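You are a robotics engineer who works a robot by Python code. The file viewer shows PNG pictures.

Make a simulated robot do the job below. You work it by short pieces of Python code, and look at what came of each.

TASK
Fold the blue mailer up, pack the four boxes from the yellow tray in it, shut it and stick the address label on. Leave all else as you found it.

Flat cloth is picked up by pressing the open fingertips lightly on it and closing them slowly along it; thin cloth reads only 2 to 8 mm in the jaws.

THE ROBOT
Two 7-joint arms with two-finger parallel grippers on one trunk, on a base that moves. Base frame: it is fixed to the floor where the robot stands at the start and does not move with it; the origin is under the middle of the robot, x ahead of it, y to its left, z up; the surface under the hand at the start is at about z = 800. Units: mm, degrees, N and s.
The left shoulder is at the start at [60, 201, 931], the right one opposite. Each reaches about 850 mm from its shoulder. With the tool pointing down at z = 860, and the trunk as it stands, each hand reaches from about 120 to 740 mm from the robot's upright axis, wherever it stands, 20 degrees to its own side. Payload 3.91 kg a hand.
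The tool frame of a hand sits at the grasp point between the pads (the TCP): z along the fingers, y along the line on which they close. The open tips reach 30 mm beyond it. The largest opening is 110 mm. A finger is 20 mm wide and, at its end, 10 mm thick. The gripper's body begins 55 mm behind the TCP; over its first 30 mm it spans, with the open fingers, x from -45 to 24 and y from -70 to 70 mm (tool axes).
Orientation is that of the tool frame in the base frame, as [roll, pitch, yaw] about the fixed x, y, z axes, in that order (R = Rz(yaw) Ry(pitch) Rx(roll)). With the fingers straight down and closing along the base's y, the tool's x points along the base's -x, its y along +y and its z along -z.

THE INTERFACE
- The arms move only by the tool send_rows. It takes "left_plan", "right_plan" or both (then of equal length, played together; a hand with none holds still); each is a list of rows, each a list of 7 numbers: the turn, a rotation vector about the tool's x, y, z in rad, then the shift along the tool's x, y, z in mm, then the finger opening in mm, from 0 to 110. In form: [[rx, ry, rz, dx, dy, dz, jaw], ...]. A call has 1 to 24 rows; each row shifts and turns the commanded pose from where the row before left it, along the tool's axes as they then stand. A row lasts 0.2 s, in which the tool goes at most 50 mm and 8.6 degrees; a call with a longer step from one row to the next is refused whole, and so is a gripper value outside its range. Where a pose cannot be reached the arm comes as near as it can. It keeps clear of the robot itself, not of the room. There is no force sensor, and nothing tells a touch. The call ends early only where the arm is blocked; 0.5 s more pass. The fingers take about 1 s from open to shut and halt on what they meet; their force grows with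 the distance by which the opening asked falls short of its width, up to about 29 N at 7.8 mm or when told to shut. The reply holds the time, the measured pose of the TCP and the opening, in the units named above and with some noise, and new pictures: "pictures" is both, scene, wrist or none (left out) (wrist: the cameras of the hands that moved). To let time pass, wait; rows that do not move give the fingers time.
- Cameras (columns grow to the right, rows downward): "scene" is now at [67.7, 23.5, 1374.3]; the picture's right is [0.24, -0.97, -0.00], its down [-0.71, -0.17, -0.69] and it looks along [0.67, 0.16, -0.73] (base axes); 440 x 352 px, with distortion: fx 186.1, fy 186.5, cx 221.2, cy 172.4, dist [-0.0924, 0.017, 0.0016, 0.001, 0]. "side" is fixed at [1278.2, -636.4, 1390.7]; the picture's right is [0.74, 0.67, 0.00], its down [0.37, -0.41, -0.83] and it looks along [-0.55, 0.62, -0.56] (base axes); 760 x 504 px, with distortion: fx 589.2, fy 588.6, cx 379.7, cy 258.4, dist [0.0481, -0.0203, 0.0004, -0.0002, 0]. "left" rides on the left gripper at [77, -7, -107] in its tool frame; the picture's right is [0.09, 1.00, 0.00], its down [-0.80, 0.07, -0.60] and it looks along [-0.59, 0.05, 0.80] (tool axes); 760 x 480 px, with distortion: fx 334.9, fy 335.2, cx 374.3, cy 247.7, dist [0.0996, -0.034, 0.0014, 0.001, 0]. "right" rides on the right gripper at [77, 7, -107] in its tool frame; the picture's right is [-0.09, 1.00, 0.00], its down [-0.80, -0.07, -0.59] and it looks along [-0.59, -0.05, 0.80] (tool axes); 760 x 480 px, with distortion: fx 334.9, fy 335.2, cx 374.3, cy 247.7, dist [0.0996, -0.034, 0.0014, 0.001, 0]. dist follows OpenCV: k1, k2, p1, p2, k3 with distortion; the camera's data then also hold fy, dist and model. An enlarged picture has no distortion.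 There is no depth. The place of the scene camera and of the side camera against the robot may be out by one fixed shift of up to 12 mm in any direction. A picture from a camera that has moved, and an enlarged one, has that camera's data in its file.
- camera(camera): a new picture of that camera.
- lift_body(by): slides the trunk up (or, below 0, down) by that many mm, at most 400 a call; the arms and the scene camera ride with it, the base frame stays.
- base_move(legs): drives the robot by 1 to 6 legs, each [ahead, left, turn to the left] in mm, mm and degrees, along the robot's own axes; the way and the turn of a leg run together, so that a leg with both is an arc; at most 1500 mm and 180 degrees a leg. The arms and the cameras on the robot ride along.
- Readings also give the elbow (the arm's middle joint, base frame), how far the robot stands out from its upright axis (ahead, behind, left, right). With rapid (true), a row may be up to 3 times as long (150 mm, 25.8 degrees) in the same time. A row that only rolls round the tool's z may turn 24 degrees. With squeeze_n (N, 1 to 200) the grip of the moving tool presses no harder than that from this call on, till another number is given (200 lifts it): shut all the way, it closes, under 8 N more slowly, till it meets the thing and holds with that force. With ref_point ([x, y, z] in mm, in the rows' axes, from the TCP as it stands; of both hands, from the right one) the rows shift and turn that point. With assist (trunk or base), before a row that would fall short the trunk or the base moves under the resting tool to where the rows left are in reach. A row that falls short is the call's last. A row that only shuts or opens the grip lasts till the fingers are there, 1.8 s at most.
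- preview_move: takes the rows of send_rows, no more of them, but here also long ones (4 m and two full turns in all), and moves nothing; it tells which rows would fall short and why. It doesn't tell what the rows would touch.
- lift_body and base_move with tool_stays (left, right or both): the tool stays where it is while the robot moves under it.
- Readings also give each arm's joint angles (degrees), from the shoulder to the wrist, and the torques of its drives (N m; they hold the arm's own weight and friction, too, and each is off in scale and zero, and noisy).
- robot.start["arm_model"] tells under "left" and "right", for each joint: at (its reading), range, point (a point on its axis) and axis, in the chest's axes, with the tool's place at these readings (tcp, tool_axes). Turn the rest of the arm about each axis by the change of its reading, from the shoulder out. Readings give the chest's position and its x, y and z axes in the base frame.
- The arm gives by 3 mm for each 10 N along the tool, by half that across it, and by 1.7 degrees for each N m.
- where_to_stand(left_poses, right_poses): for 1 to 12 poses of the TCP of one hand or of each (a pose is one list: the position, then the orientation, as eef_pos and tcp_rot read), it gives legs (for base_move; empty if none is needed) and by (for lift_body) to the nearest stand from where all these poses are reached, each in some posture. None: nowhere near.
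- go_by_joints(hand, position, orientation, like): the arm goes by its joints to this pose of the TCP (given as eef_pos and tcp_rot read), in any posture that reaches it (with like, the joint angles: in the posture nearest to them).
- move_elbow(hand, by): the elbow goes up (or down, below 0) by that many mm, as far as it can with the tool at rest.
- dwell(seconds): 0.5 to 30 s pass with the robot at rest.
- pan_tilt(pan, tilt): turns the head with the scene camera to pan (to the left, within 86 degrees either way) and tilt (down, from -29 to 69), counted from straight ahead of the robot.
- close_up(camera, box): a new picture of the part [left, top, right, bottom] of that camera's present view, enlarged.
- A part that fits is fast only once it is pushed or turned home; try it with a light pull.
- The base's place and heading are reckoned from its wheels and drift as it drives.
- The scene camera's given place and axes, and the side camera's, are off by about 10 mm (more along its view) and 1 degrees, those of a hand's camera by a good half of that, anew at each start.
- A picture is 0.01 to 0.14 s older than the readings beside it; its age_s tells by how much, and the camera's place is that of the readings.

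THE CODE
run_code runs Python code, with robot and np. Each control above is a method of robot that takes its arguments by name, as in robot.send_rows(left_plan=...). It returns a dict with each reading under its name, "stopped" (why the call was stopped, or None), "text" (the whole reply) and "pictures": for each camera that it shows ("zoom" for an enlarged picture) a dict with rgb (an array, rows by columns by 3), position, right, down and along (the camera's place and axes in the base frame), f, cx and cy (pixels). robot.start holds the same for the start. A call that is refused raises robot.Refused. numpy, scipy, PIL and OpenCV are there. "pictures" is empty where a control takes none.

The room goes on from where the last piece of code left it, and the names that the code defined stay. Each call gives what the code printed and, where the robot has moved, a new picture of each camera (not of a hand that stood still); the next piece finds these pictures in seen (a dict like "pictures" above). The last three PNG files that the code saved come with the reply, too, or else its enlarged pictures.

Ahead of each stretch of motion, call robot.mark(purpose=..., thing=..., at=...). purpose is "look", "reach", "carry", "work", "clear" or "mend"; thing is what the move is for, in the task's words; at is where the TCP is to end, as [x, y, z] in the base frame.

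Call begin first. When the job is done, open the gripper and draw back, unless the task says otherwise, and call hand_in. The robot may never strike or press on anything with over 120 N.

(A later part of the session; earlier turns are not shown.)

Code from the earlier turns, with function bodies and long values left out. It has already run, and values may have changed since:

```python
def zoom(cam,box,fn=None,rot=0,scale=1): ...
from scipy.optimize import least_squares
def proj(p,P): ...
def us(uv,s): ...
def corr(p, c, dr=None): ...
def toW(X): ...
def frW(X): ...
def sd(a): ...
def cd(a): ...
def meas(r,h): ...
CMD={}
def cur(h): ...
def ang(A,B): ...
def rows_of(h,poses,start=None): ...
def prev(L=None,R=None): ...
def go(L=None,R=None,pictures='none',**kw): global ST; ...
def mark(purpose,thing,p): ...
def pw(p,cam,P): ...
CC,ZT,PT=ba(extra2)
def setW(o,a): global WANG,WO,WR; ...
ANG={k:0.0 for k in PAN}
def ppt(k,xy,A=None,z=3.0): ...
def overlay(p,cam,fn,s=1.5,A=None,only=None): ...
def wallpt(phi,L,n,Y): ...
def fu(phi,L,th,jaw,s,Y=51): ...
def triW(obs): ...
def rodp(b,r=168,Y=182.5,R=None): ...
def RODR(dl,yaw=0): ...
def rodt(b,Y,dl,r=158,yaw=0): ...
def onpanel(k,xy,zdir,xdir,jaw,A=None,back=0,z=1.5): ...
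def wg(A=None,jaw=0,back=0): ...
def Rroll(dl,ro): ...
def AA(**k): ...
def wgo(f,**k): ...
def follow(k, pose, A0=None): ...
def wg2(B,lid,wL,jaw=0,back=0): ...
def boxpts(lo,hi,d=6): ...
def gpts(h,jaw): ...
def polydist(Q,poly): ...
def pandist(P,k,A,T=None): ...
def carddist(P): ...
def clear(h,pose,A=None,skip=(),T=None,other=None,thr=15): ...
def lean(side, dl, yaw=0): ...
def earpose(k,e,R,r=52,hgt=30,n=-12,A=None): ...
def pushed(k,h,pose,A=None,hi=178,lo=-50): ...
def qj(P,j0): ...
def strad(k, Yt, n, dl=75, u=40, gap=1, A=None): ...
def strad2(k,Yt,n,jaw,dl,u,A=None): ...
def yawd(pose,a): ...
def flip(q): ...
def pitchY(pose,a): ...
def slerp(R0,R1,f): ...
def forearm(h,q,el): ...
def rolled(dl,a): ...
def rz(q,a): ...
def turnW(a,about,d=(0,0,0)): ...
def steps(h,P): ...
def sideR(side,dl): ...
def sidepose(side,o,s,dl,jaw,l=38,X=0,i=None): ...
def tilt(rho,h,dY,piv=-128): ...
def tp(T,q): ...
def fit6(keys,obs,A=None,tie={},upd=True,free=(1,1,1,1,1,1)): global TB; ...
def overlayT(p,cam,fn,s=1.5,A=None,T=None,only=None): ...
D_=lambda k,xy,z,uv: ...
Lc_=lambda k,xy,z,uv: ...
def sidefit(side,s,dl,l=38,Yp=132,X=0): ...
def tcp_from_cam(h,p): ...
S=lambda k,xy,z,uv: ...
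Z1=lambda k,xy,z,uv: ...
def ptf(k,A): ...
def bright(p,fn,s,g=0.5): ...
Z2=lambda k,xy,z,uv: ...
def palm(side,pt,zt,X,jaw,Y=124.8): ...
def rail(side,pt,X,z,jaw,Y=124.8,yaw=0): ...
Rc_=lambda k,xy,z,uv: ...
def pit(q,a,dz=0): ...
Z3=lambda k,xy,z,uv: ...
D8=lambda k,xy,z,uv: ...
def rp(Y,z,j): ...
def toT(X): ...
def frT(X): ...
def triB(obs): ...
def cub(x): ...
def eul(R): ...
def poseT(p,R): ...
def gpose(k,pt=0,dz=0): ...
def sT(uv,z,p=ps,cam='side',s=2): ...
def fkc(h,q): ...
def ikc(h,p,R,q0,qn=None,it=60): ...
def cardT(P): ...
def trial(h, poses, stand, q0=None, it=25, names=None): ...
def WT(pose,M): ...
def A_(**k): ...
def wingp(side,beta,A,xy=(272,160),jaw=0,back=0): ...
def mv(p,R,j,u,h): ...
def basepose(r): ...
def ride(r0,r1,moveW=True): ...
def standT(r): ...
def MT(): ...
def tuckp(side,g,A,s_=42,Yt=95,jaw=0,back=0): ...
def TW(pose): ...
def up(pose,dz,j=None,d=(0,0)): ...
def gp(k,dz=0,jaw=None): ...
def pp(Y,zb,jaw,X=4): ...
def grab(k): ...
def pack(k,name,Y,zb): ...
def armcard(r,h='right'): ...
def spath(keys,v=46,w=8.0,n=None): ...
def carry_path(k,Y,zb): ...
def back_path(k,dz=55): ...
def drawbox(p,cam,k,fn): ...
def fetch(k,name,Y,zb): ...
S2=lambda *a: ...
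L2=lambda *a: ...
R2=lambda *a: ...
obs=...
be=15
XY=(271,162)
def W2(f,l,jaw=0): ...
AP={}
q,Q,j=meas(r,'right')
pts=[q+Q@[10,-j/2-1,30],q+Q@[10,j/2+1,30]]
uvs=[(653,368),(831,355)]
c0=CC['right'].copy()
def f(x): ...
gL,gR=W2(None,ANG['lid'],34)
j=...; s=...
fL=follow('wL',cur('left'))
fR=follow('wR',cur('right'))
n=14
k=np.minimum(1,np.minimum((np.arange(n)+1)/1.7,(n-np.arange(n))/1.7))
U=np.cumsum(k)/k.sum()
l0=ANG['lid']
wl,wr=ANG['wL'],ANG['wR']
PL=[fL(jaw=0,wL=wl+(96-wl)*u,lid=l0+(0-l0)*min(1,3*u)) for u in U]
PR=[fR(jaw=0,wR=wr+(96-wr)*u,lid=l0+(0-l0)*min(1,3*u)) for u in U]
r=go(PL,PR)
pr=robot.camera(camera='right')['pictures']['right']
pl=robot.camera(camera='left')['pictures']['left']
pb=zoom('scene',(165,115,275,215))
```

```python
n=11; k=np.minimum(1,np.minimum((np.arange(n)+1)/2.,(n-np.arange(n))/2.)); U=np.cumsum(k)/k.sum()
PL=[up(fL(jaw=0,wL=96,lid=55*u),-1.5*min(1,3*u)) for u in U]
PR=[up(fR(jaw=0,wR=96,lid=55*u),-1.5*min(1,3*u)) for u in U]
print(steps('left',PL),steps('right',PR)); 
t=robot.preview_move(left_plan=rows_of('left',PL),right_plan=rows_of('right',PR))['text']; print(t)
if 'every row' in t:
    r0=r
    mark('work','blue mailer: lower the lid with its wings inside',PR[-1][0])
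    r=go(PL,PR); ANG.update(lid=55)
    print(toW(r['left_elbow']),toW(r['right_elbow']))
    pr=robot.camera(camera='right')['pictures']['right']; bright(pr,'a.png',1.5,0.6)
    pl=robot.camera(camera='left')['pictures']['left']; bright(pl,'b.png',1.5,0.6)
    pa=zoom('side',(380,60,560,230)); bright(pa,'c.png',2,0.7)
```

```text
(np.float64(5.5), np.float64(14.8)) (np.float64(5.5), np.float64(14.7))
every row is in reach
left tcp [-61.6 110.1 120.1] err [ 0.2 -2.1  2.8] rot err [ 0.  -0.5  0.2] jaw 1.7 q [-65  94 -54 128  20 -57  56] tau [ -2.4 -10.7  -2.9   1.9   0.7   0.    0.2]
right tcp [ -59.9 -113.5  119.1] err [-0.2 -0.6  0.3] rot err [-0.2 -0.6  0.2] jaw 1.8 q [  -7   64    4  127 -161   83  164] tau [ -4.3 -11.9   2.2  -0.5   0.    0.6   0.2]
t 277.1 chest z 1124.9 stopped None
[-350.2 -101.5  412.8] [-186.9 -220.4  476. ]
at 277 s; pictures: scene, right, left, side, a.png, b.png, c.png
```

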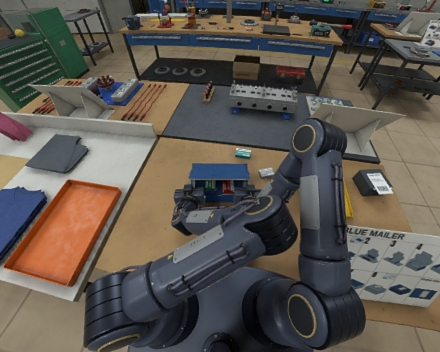

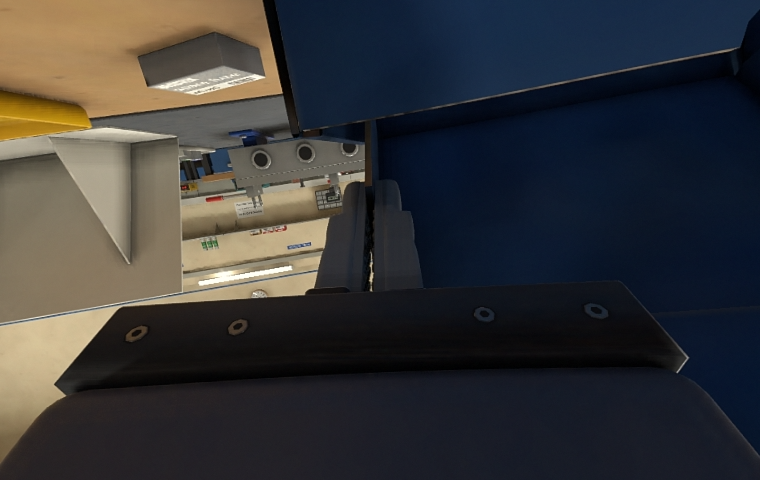

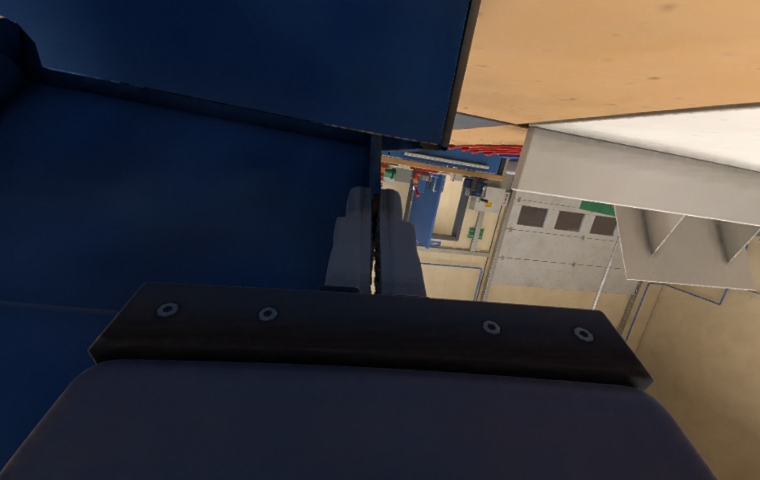

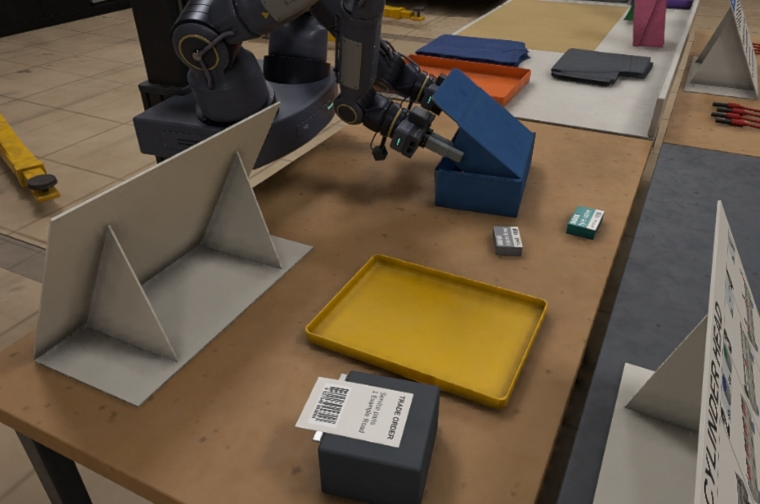

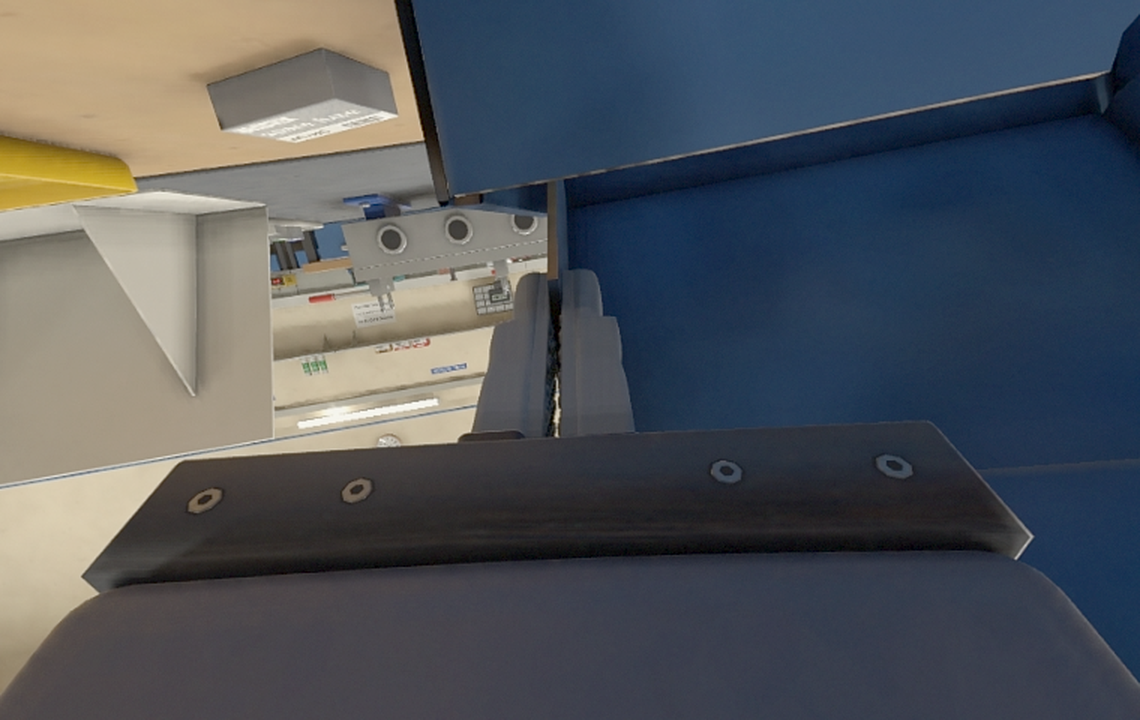

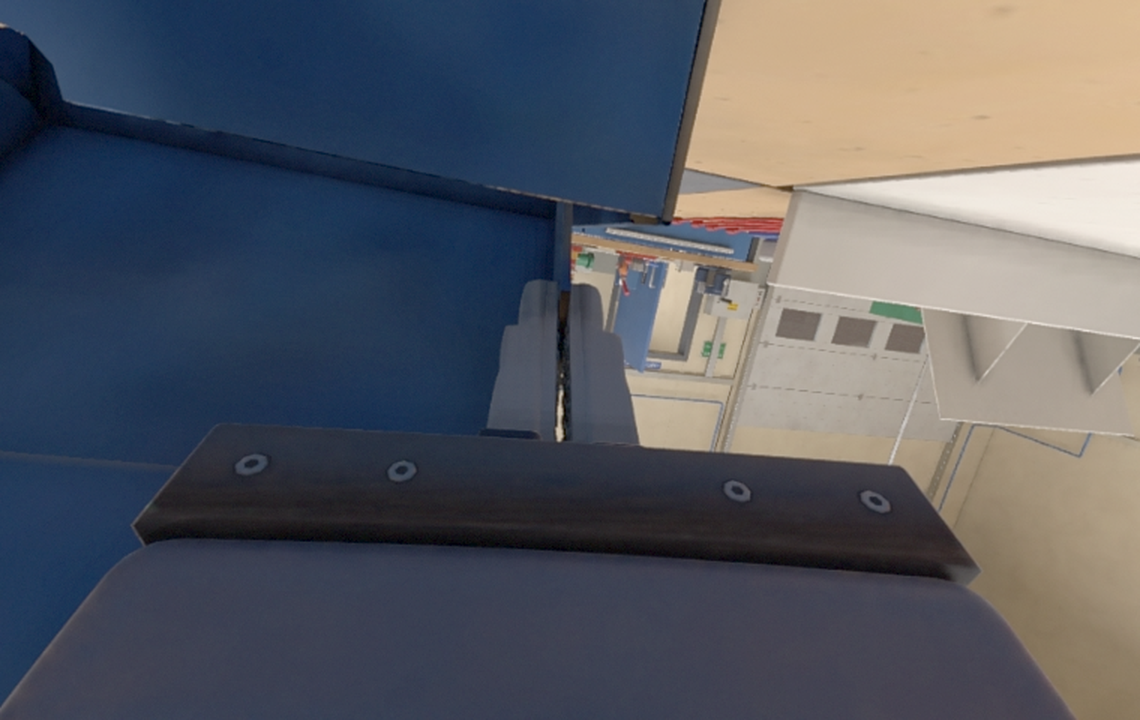

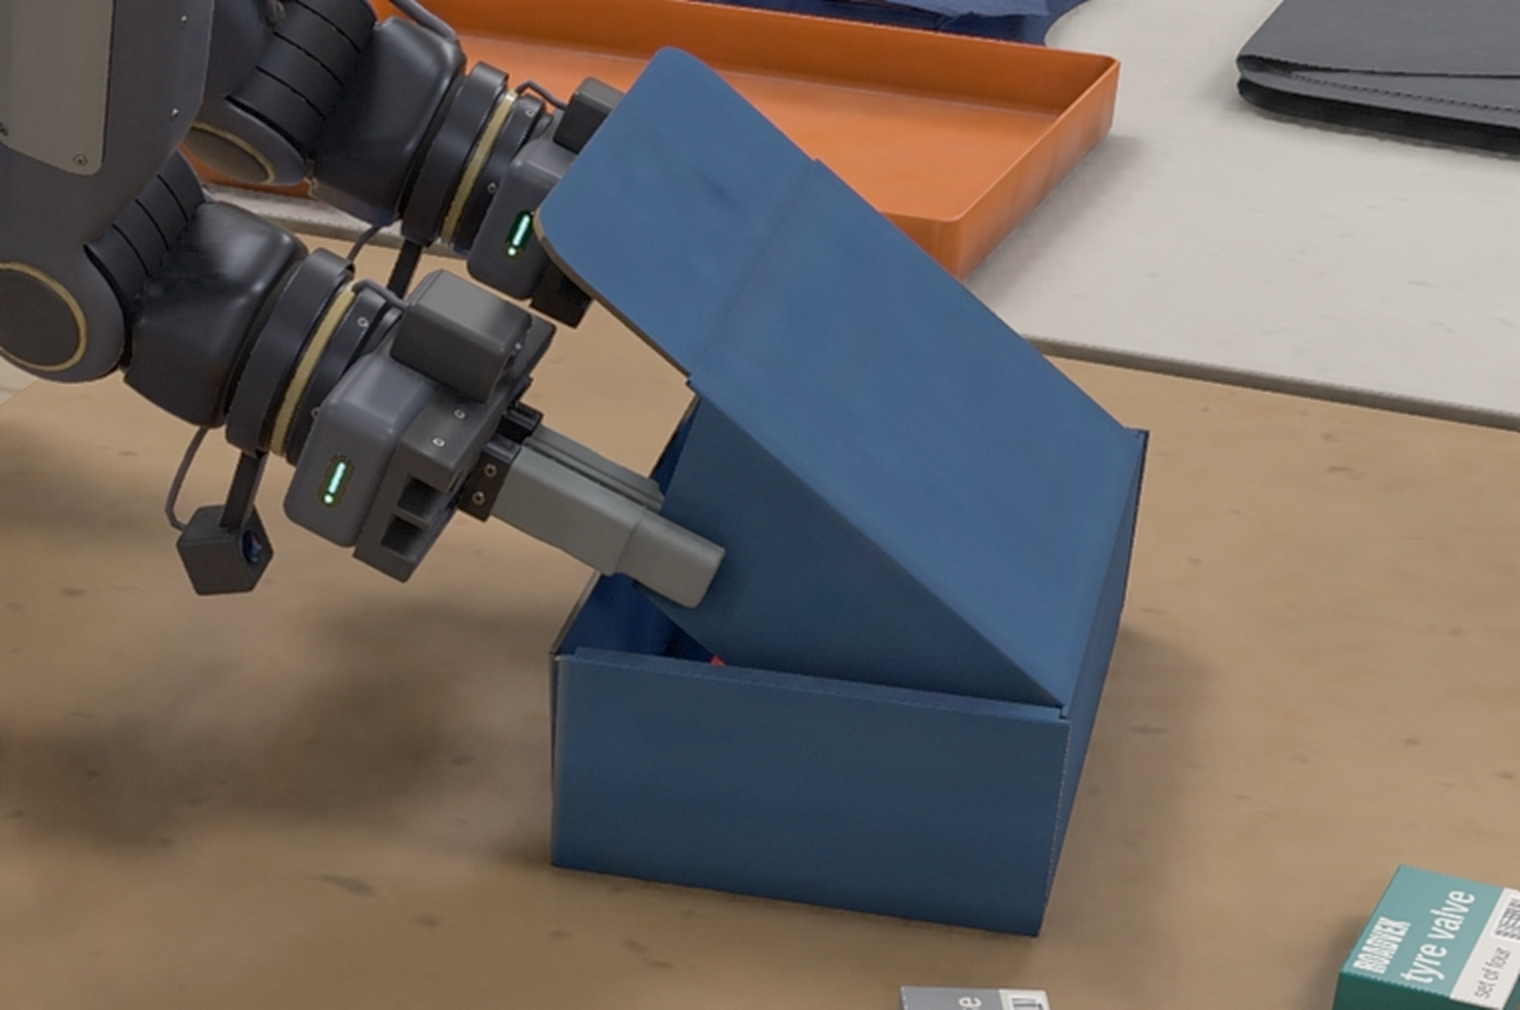

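```python
D2=lambda *a:(pa,'side',2)+a
overlay(pa,'side','a.png',2)
def tuckp(side,g,A,s_=50,Yt=97,jaw=0,back=0):
    s=1 if side=='L' else -1
    return onpanel('tuck',(317.5+s_,s*Yt),(sd(g),-s*cd(g),0),(cd(g),s*sd(g),0),jaw,A,back)
G_=16
c=cur('left'); o=(c[0],c[1],26.)
k1=(c[0]-38*c[1][:,2]+[0,6,0],c[1],26.)
pre=tuckp('L',G_,ANG,jaw=34,back=48); print(ang(c[1],pre[1]),pre[0])
k2=(np.array([-108,185,150.]),slerp(c[1],pre[1],0.25),30.)
k3=(np.array([-92,200,182.]),slerp(c[1],pre[1],0.7),34.)
PL=[o]+qj(spath([o,k1,k2,k3,pre]),26)
print(len(PL),steps('left',PL))
for i,q in enumerate(PL): print(i,q[0],clear('left',q,other=cur('right'),thr=16)[:3])
stand=standT(r); M=MT()
q=trial('left',[WT(x,M) for x in PL[::2]+PL[-1:]],stand,q0=r['left_joint angles'],it=12)
prev(PL,None)
```

```text
136.44294652331195 [-66.9 172.  188.4]
23 (np.float64(6.9), np.float64(22.4))
0 [-61.7 112.2 117.3] [(11.2, 'f-', 'wL'), (11.8, 'f+', 'wL'), (15.0, 'f+', 'oL')]
1 [-82.6 114.2 124.9] [(8.6, 'f-', 'wL'), (14.4, 'f+', 'wL')]
2 [-99.  120.6 133.8] []
3 [-102.9  134.4  138.8] []
4 [-105.6  152.   142.4] []
5 [-107.2  169.2  145.2] []
6 [-107.9  181.7  148.1] []
7 [-107.9  186.5  151.7] []
8 [-107.4  189.4  155.8] []
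9 [-106.3  192.   160. ] []
10 [-104.8  194.2  164.2] []
11 [-102.9  196.1  168.4] []
12 [-100.7  197.7  172.3] []
13 [-98.3 198.8 175.9] []
14 [-95.7 199.6 178.9] []
15 [-93.1 200.  181.2] []
16 [-90.4 199.6 182.9] []
17 [-87.1 197.4 184.4] []
18 [-83.1 193.4 185.8] []
19 [-78.7 188.  187. ] []
20 [-73.9 181.6 187.9] []
21 [-69.3 175.3 188.3] []
22 [-66.9 172.  188.4] []
l 0 q [-30  67 -21 128  21 -74   8] err 0 0 elbow [487 272 503] wrist [455 281 193] card 393
l 1 q [-29  63 -20 136  18 -78   9] err 0 0 elbow [477 288 521] wrist [417 288 215] card 407
l 2 q [-17  49 -23 139  -7 -64  15] err 0 0 elbow [442 371 558] wrist [414 351 248] card 467
l 3 q [ -3  38 -22 136 -35 -47  29] err 0 0 elbow [389 440 580] wrist [420 417 270] card 510
l 4 q [ 10  32 -14 130 -67 -35  57] err 0 0 elbow [350 477 584] wrist [437 462 285] card 517
l 5 q [ 13  32 -14 121 -99 -40  92] err 0 0 elbow [346 487 581] wrist [461 504 291] card 517
l 6 q [  11   36  -20  112 -113  -56  112] err 0 0 elbow [368 483 569] wrist [489 541 287] card 517
l 7 q [   9   42  -25  102 -118  -72  123] err 0 0 elbow [399 482 547] wrist [519 571 273] card 517
l 8 q [  10   50  -27   93 -119  -87  132] err 0 0 elbow [427 485 516] wrist [548 593 249] card 517
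l 9 q [  13   56  -23   84 -120  -99  141] err 0 0 elbow [445 496 480] wrist [579 601 218] card 517
l 10 q [  18   63  -15   76 -121 -106  151] err 0 0 elbow [455 512 440] wrist [610 595 182] card 517
l 11 q [  21   67   -8   71 -122 -110  159] err 0 0 elbow [459 522 410] wrist [629 585 156] card 517
l 12 q [  21   67   -7   71 -122 -110  160] err 0 0 elbow [457 524 409] wrist [629 585 156] card 517
preview 23 every row is in reach
at 277 s; pictures: scene, side, a.png
```

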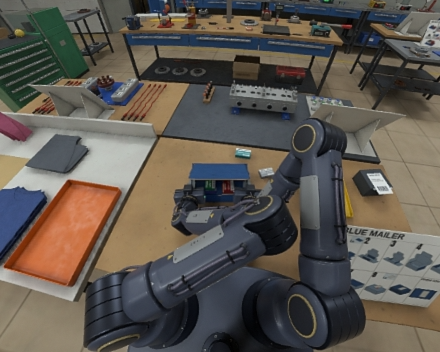

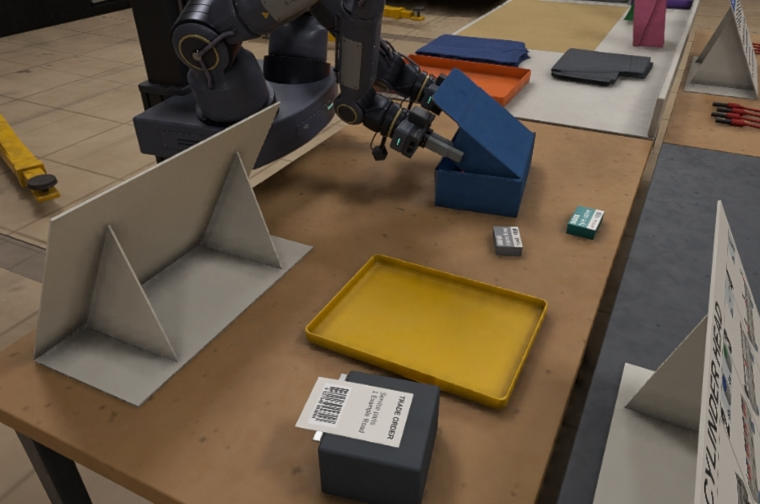

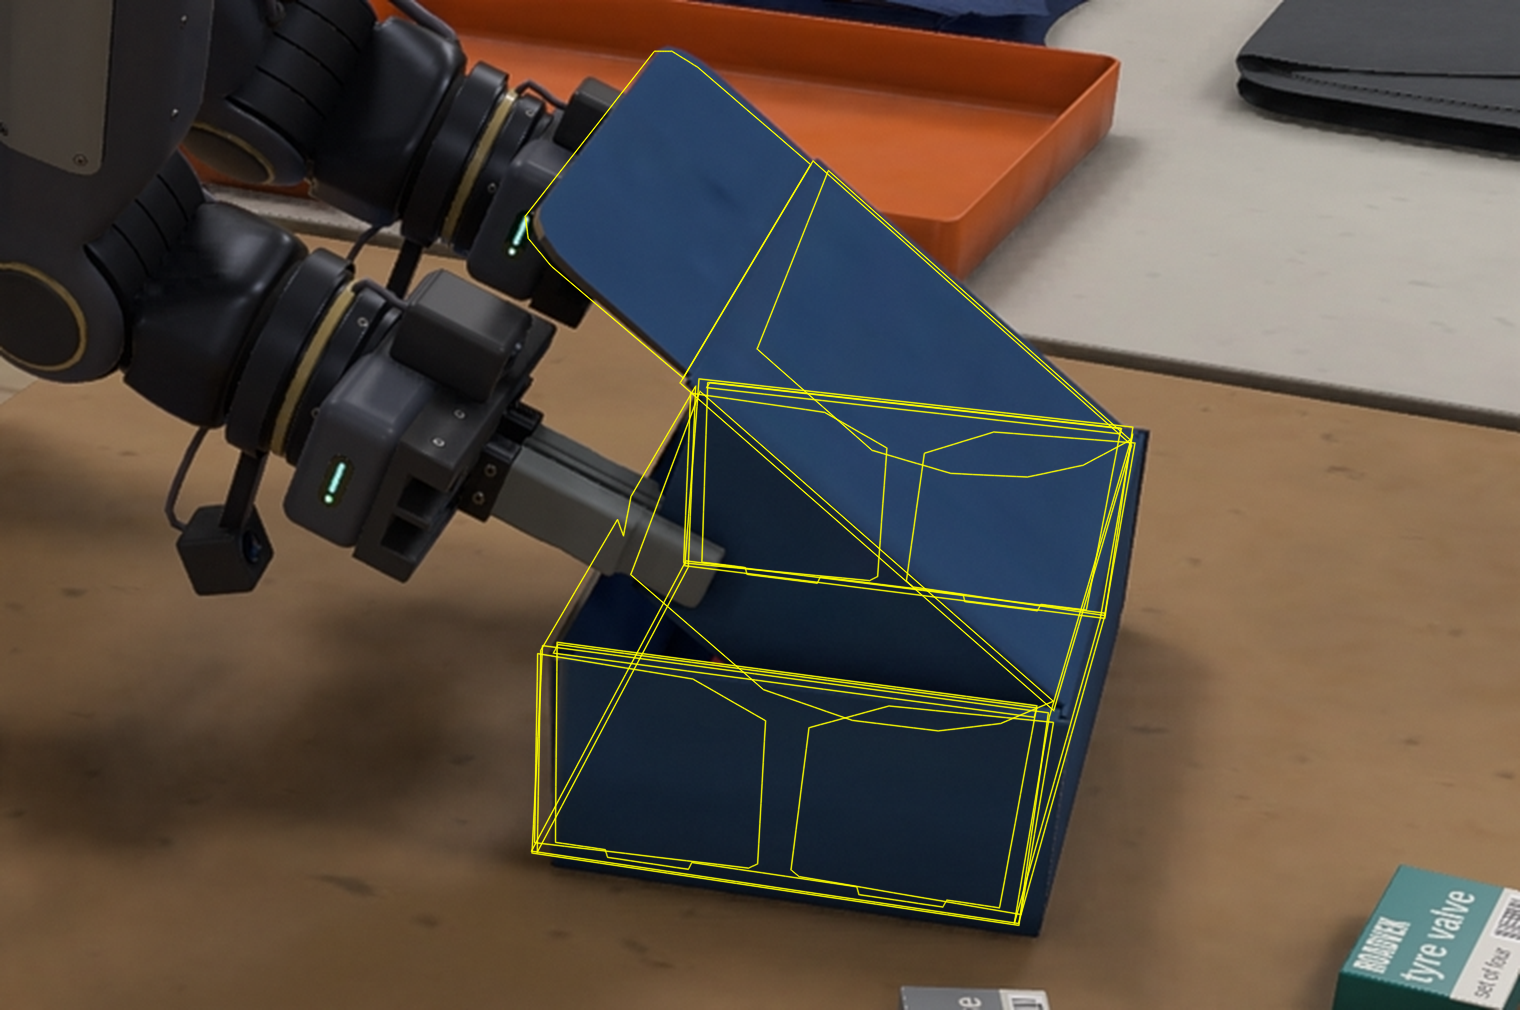

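```python
setW(frW([3,-1,0]),WANG)
pre=tuckp('L',G_,AA(lid=55.5,tuck=0),jaw=34,back=44)
c=cur('left'); o=(c[0],c[1],26.)
k1=(c[0]-38*c[1][:,2]+[0,8,0],c[1],26.)
k2=(np.array([-108,180,150.]),slerp(c[1],pre[1],0.25),30.)
k3=(np.array([-92,190,180.]),slerp(c[1],pre[1],0.7),34.)
PL=[o]+qj(spath([o,k1,k2,k3,pre]),26)
seq=PL[::2]+PL[-1:]+[tuckp('L',G_,AA(lid=l,tuck=t)) for t,l in ((0,55),(25,55),(50,55),(75,55),(102,55),(102,70))]
print(min([x[0] for q in PL[2:] for x in clear('left',q,other=cur('right'),thr=40)]))
t=robot.preview_move(left_plan=rows_of('left',seq))['text']; print(t)
if 'every row' in t:
    mark('reach','blue mailer: tuck flap of the lid',PL[-1][0])
    r=go(PL,None); print(toW(r['left_elbow']))
    pl=robot.camera(camera='left')['pictures']['left']; bright(pl,'a.png',2,0.6)
    pb=zoom('scene',(165,125,275,215)); bright(pb,'b.png',2.5,0.6)
    pa=zoom('side',(380,60,560,230)); bright(pa,'c.png',2,0.7)
```

```text
18.3
every row is in reach
left tcp [-70.  167.  188.9] err [-1.5 -1.1  0.8] rot err [-0.1  0.   0.1] jaw 32.7 q [  14   68  -19   72 -114 -115  156] tau [ -6.3 -17.9   0.9  -2.5   0.6  -0.8   0. ]
right tcp [ -62.6 -111.5  119.4] err [-0.   0.4  0.6] rot err [-0.2 -0.4 -0.1] jaw 1.8 q [  -7   64    4  128 -161   83  164] tau [ -4.6 -11.3   2.4  -0.4  -0.5   0.6   0.2]
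t 283.2 chest z 1123.7 stopped None
[-188.1  305.7  416.5]
at 283 s; pictures: scene, left, side, a.png, b.png, c.png
```

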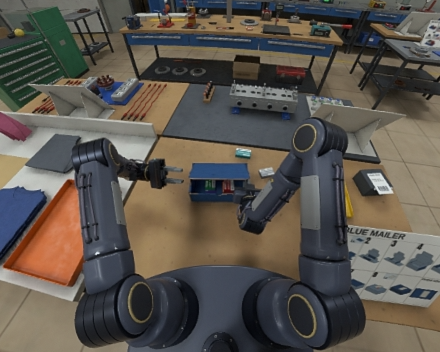

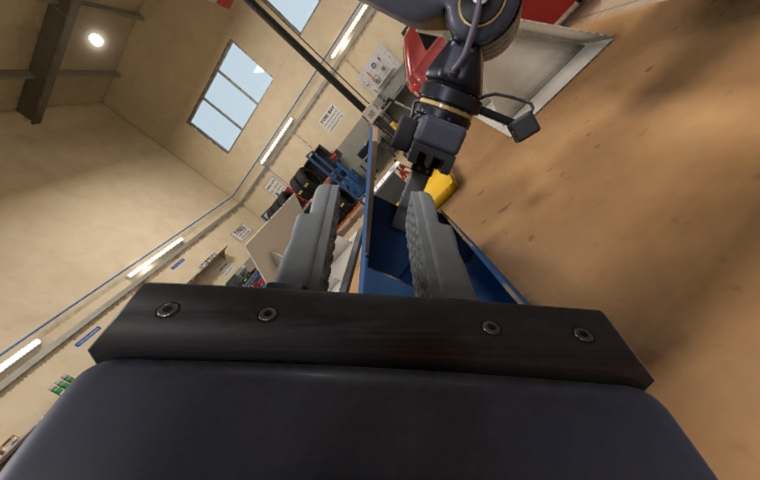

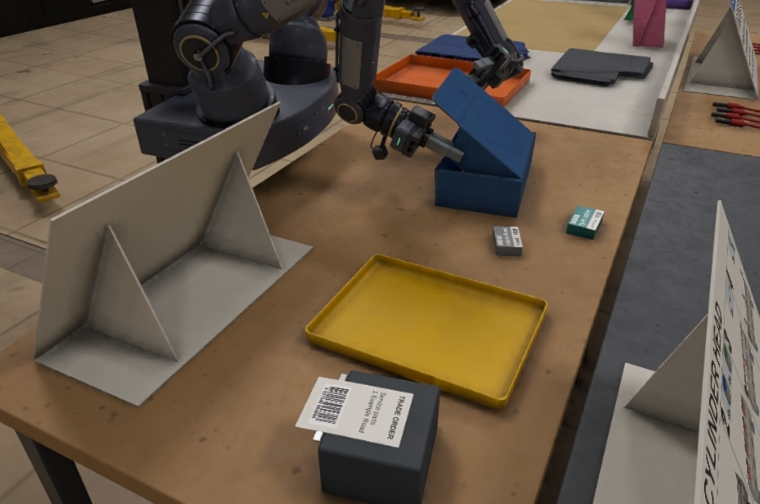

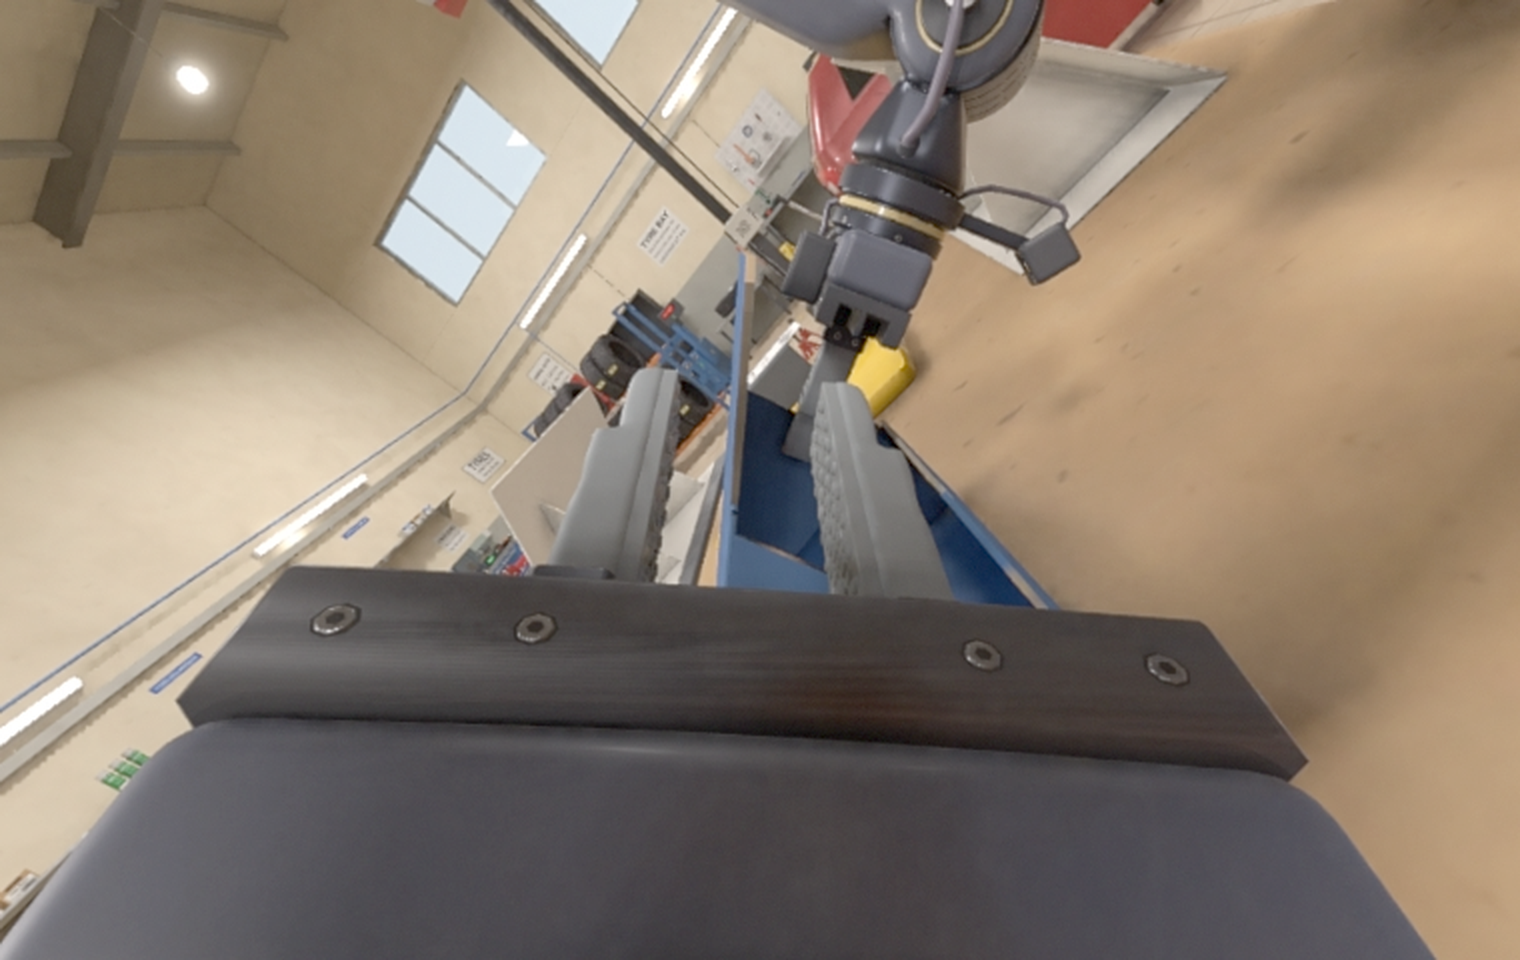

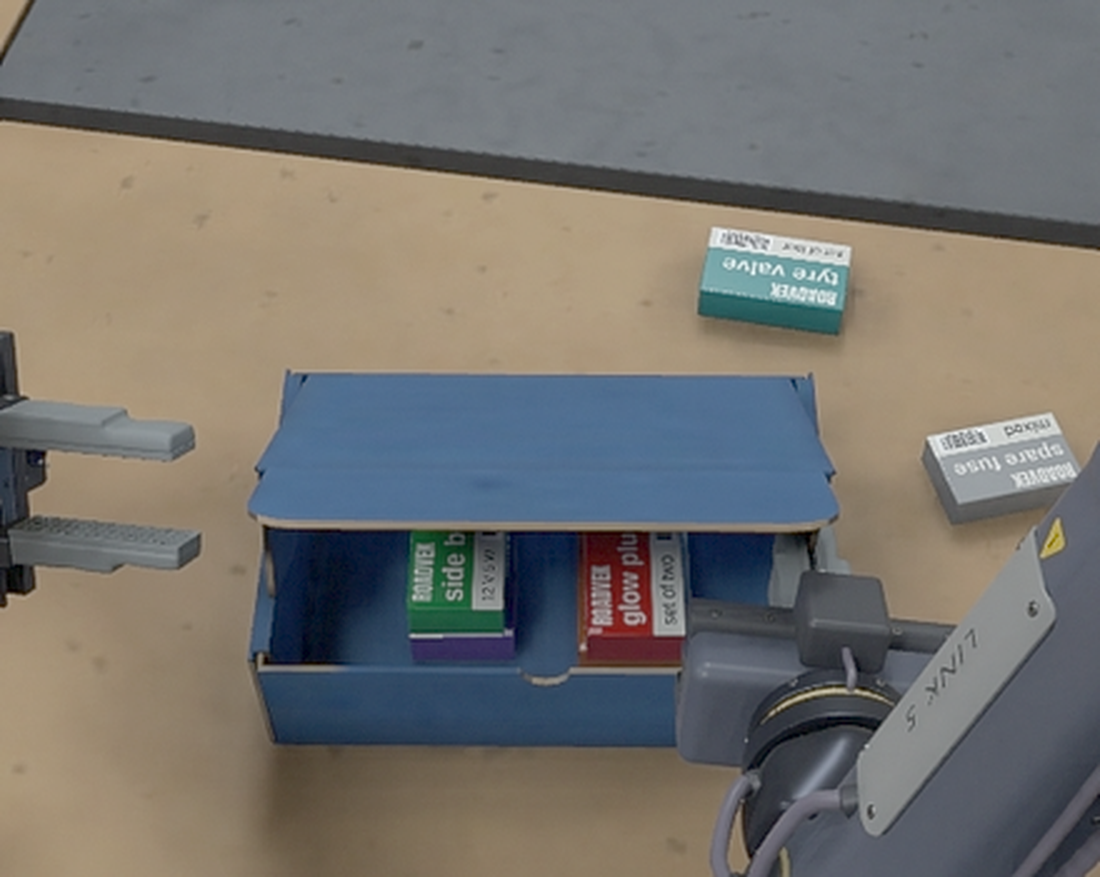

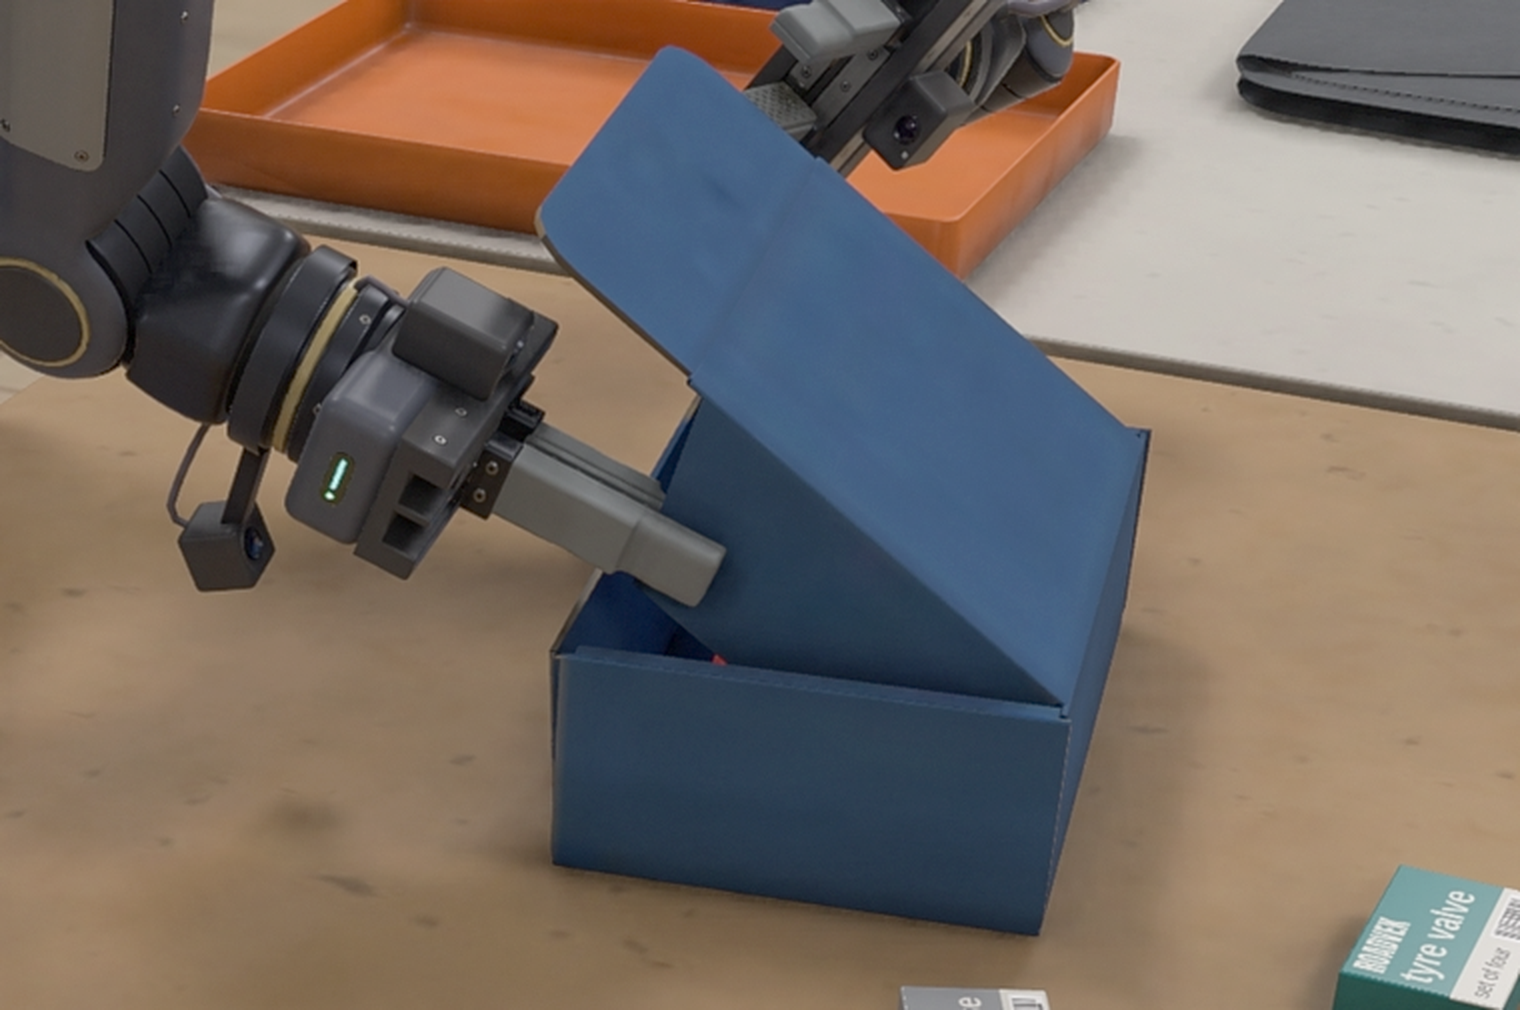

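```python
obs=[S2('lid',(317.5,117.6),0.5,(257,470)),S2('lid',(317.5,-117.6),0.5,(835,473)),S2('oL',(82.6,205.5),0,(287,371)),S2('oR',(82.6,-205.5),0,(813,374)),S2('oL',(-82.6,205.5),0,(249,656)),
S2('F',(-157.7,125.5),1.5,(259,668)),S2('F',(-82.5,125.5),0,(275,742)),S2('tuck',(388,0),1.5,(546,526)),S2('F',(-157.7,11),1.5,(522,673)),
L2('lid',(317.5,117.6),1.5,(735,512)),L2('wL',(311,117.6),1.5,(737,535)),L2('F',(-157.7,-125.5),1.5,(886,423))]
y=fit6(['F','B','lid','tuck'],obs,free=(1,1,0,0,0,1))
so=[('oR',(82.6,-128),0,(1040,935)),('oR',(-82.6,-128),0,(553,863)),('oR',(82.6,-205.5),0,(1070,720)),('oR',(-82.6,-205.5),0,(556,660)),('oL',(82.6,205.5),0,(1150,430)),('lid',(317.5,-117.6),0,(690,375)),('lid',(317.5,117.6),0,(817,158))]
c0=CC['side'].copy()
def f(x): return np.r_[(proj(corr(pa,c0+np.r_[x,0,0,0]),frW(np.array([ppt(k,xy,ANG,z)[0] for k,xy,z,uv in so])))-us([o[3] for o in so],2)).ravel(),x/5]
s=least_squares(f,np.zeros(3)); print(s.x,s.fun); CC['side_old']=c0; CC['side']=c0+np.r_[s.x,0,0,0]
overlay(pl,'left','a.png',2,only=['lid','tuck','wL','F','wR']); overlay(pa,'side','b.png',2,only=['lid','tuck','F','wR','oR','B'])
```

```text
{'F': 86.2, 'B': 92.7, 'lid': 51.6, 'tuck': -2.1} xyz,rpy [ 3.  -0.5  0.   0.   0.  -0.1] 
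res [0.4 1.  1.4 1.1 0.7 0.7 2.5 0.8 0.6 0.9 1.6 2.9]
[-1.  -0.5  2.6] [-0.4  0.1 -2.1 -0.7 -0.1  0.7  2.  -3.4  2.2 -1.4 -2.2  3.6  1.1  0.7 -0.2 -0.1  0.5]
at 283 s; pictures: a.png, b.png
```

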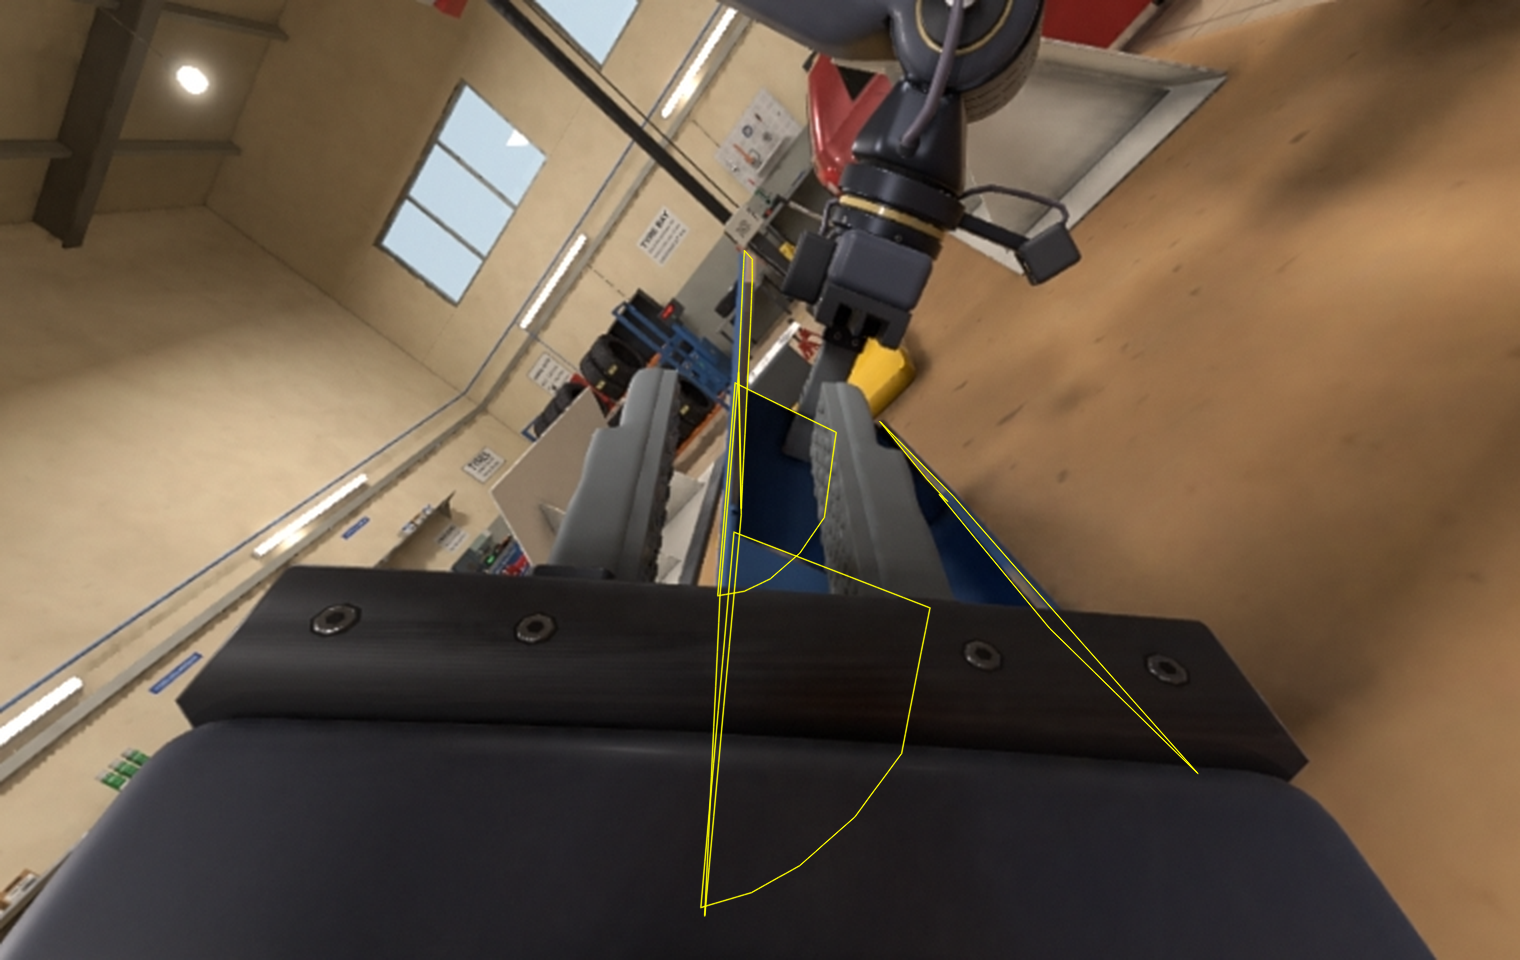

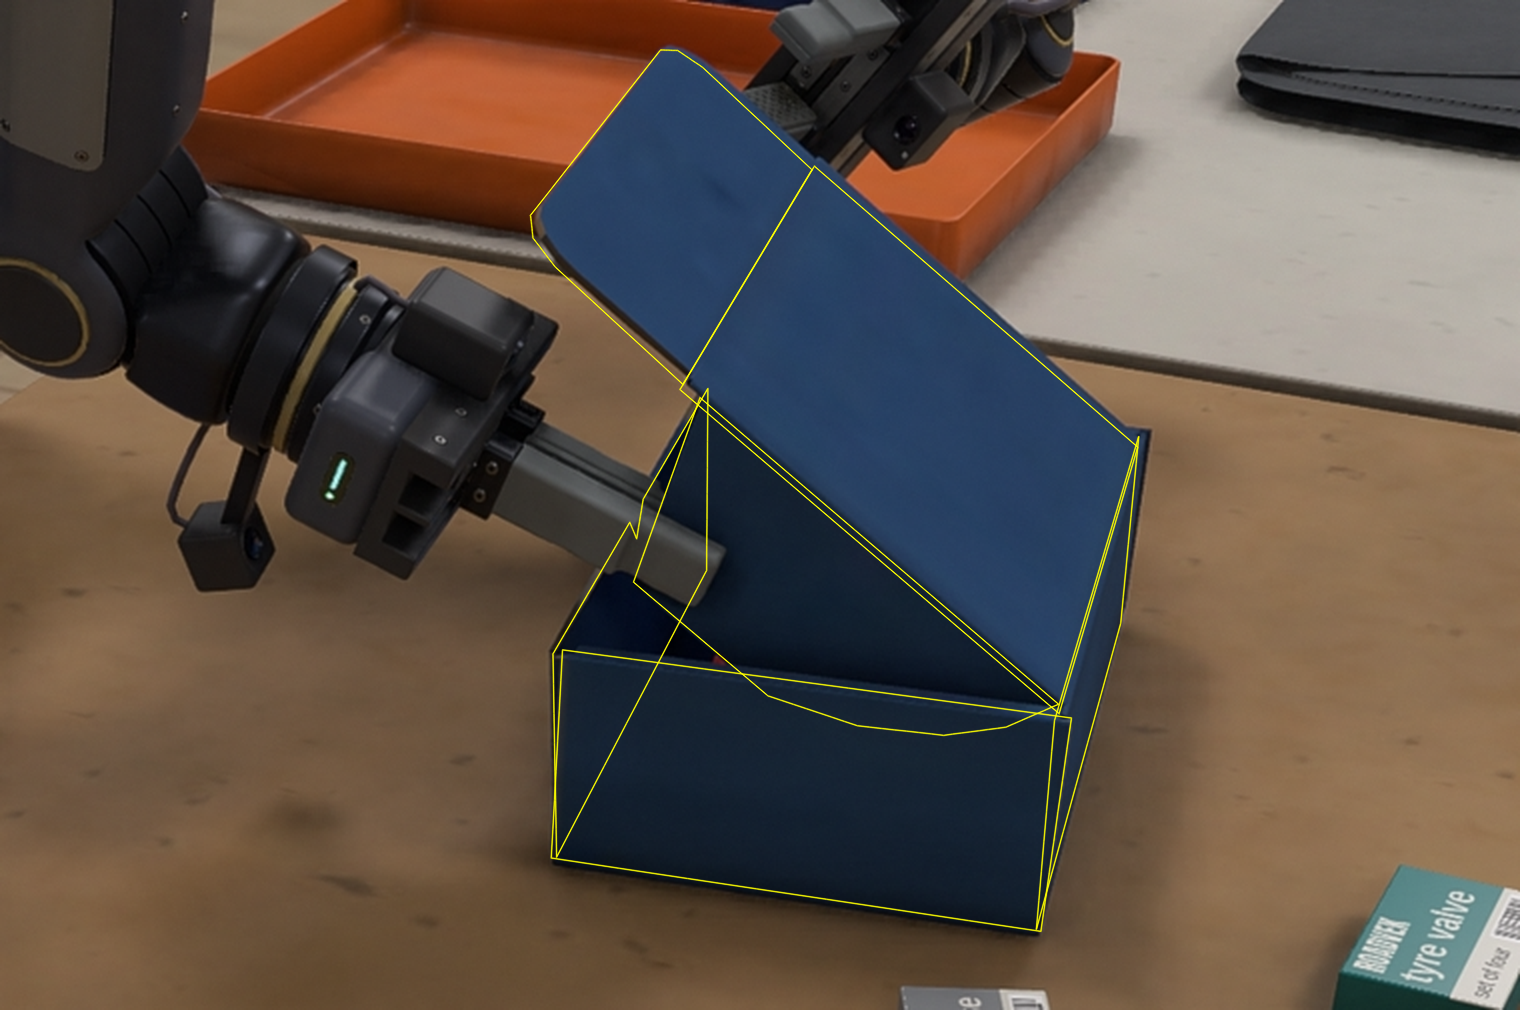

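```python
p1=zoom('side',(420,150,546,225)); bright(p1,'a.png',2,0.6)
p2=zoom('scene',(182,155,256,205)); bright(p2,'b.png',3,0.6)
pr=robot.camera(camera='right')['pictures']['right']; bright(pr,'c.png',2,0.45)
```

```text
at 283 s; pictures: a.png, b.png, c.png
```

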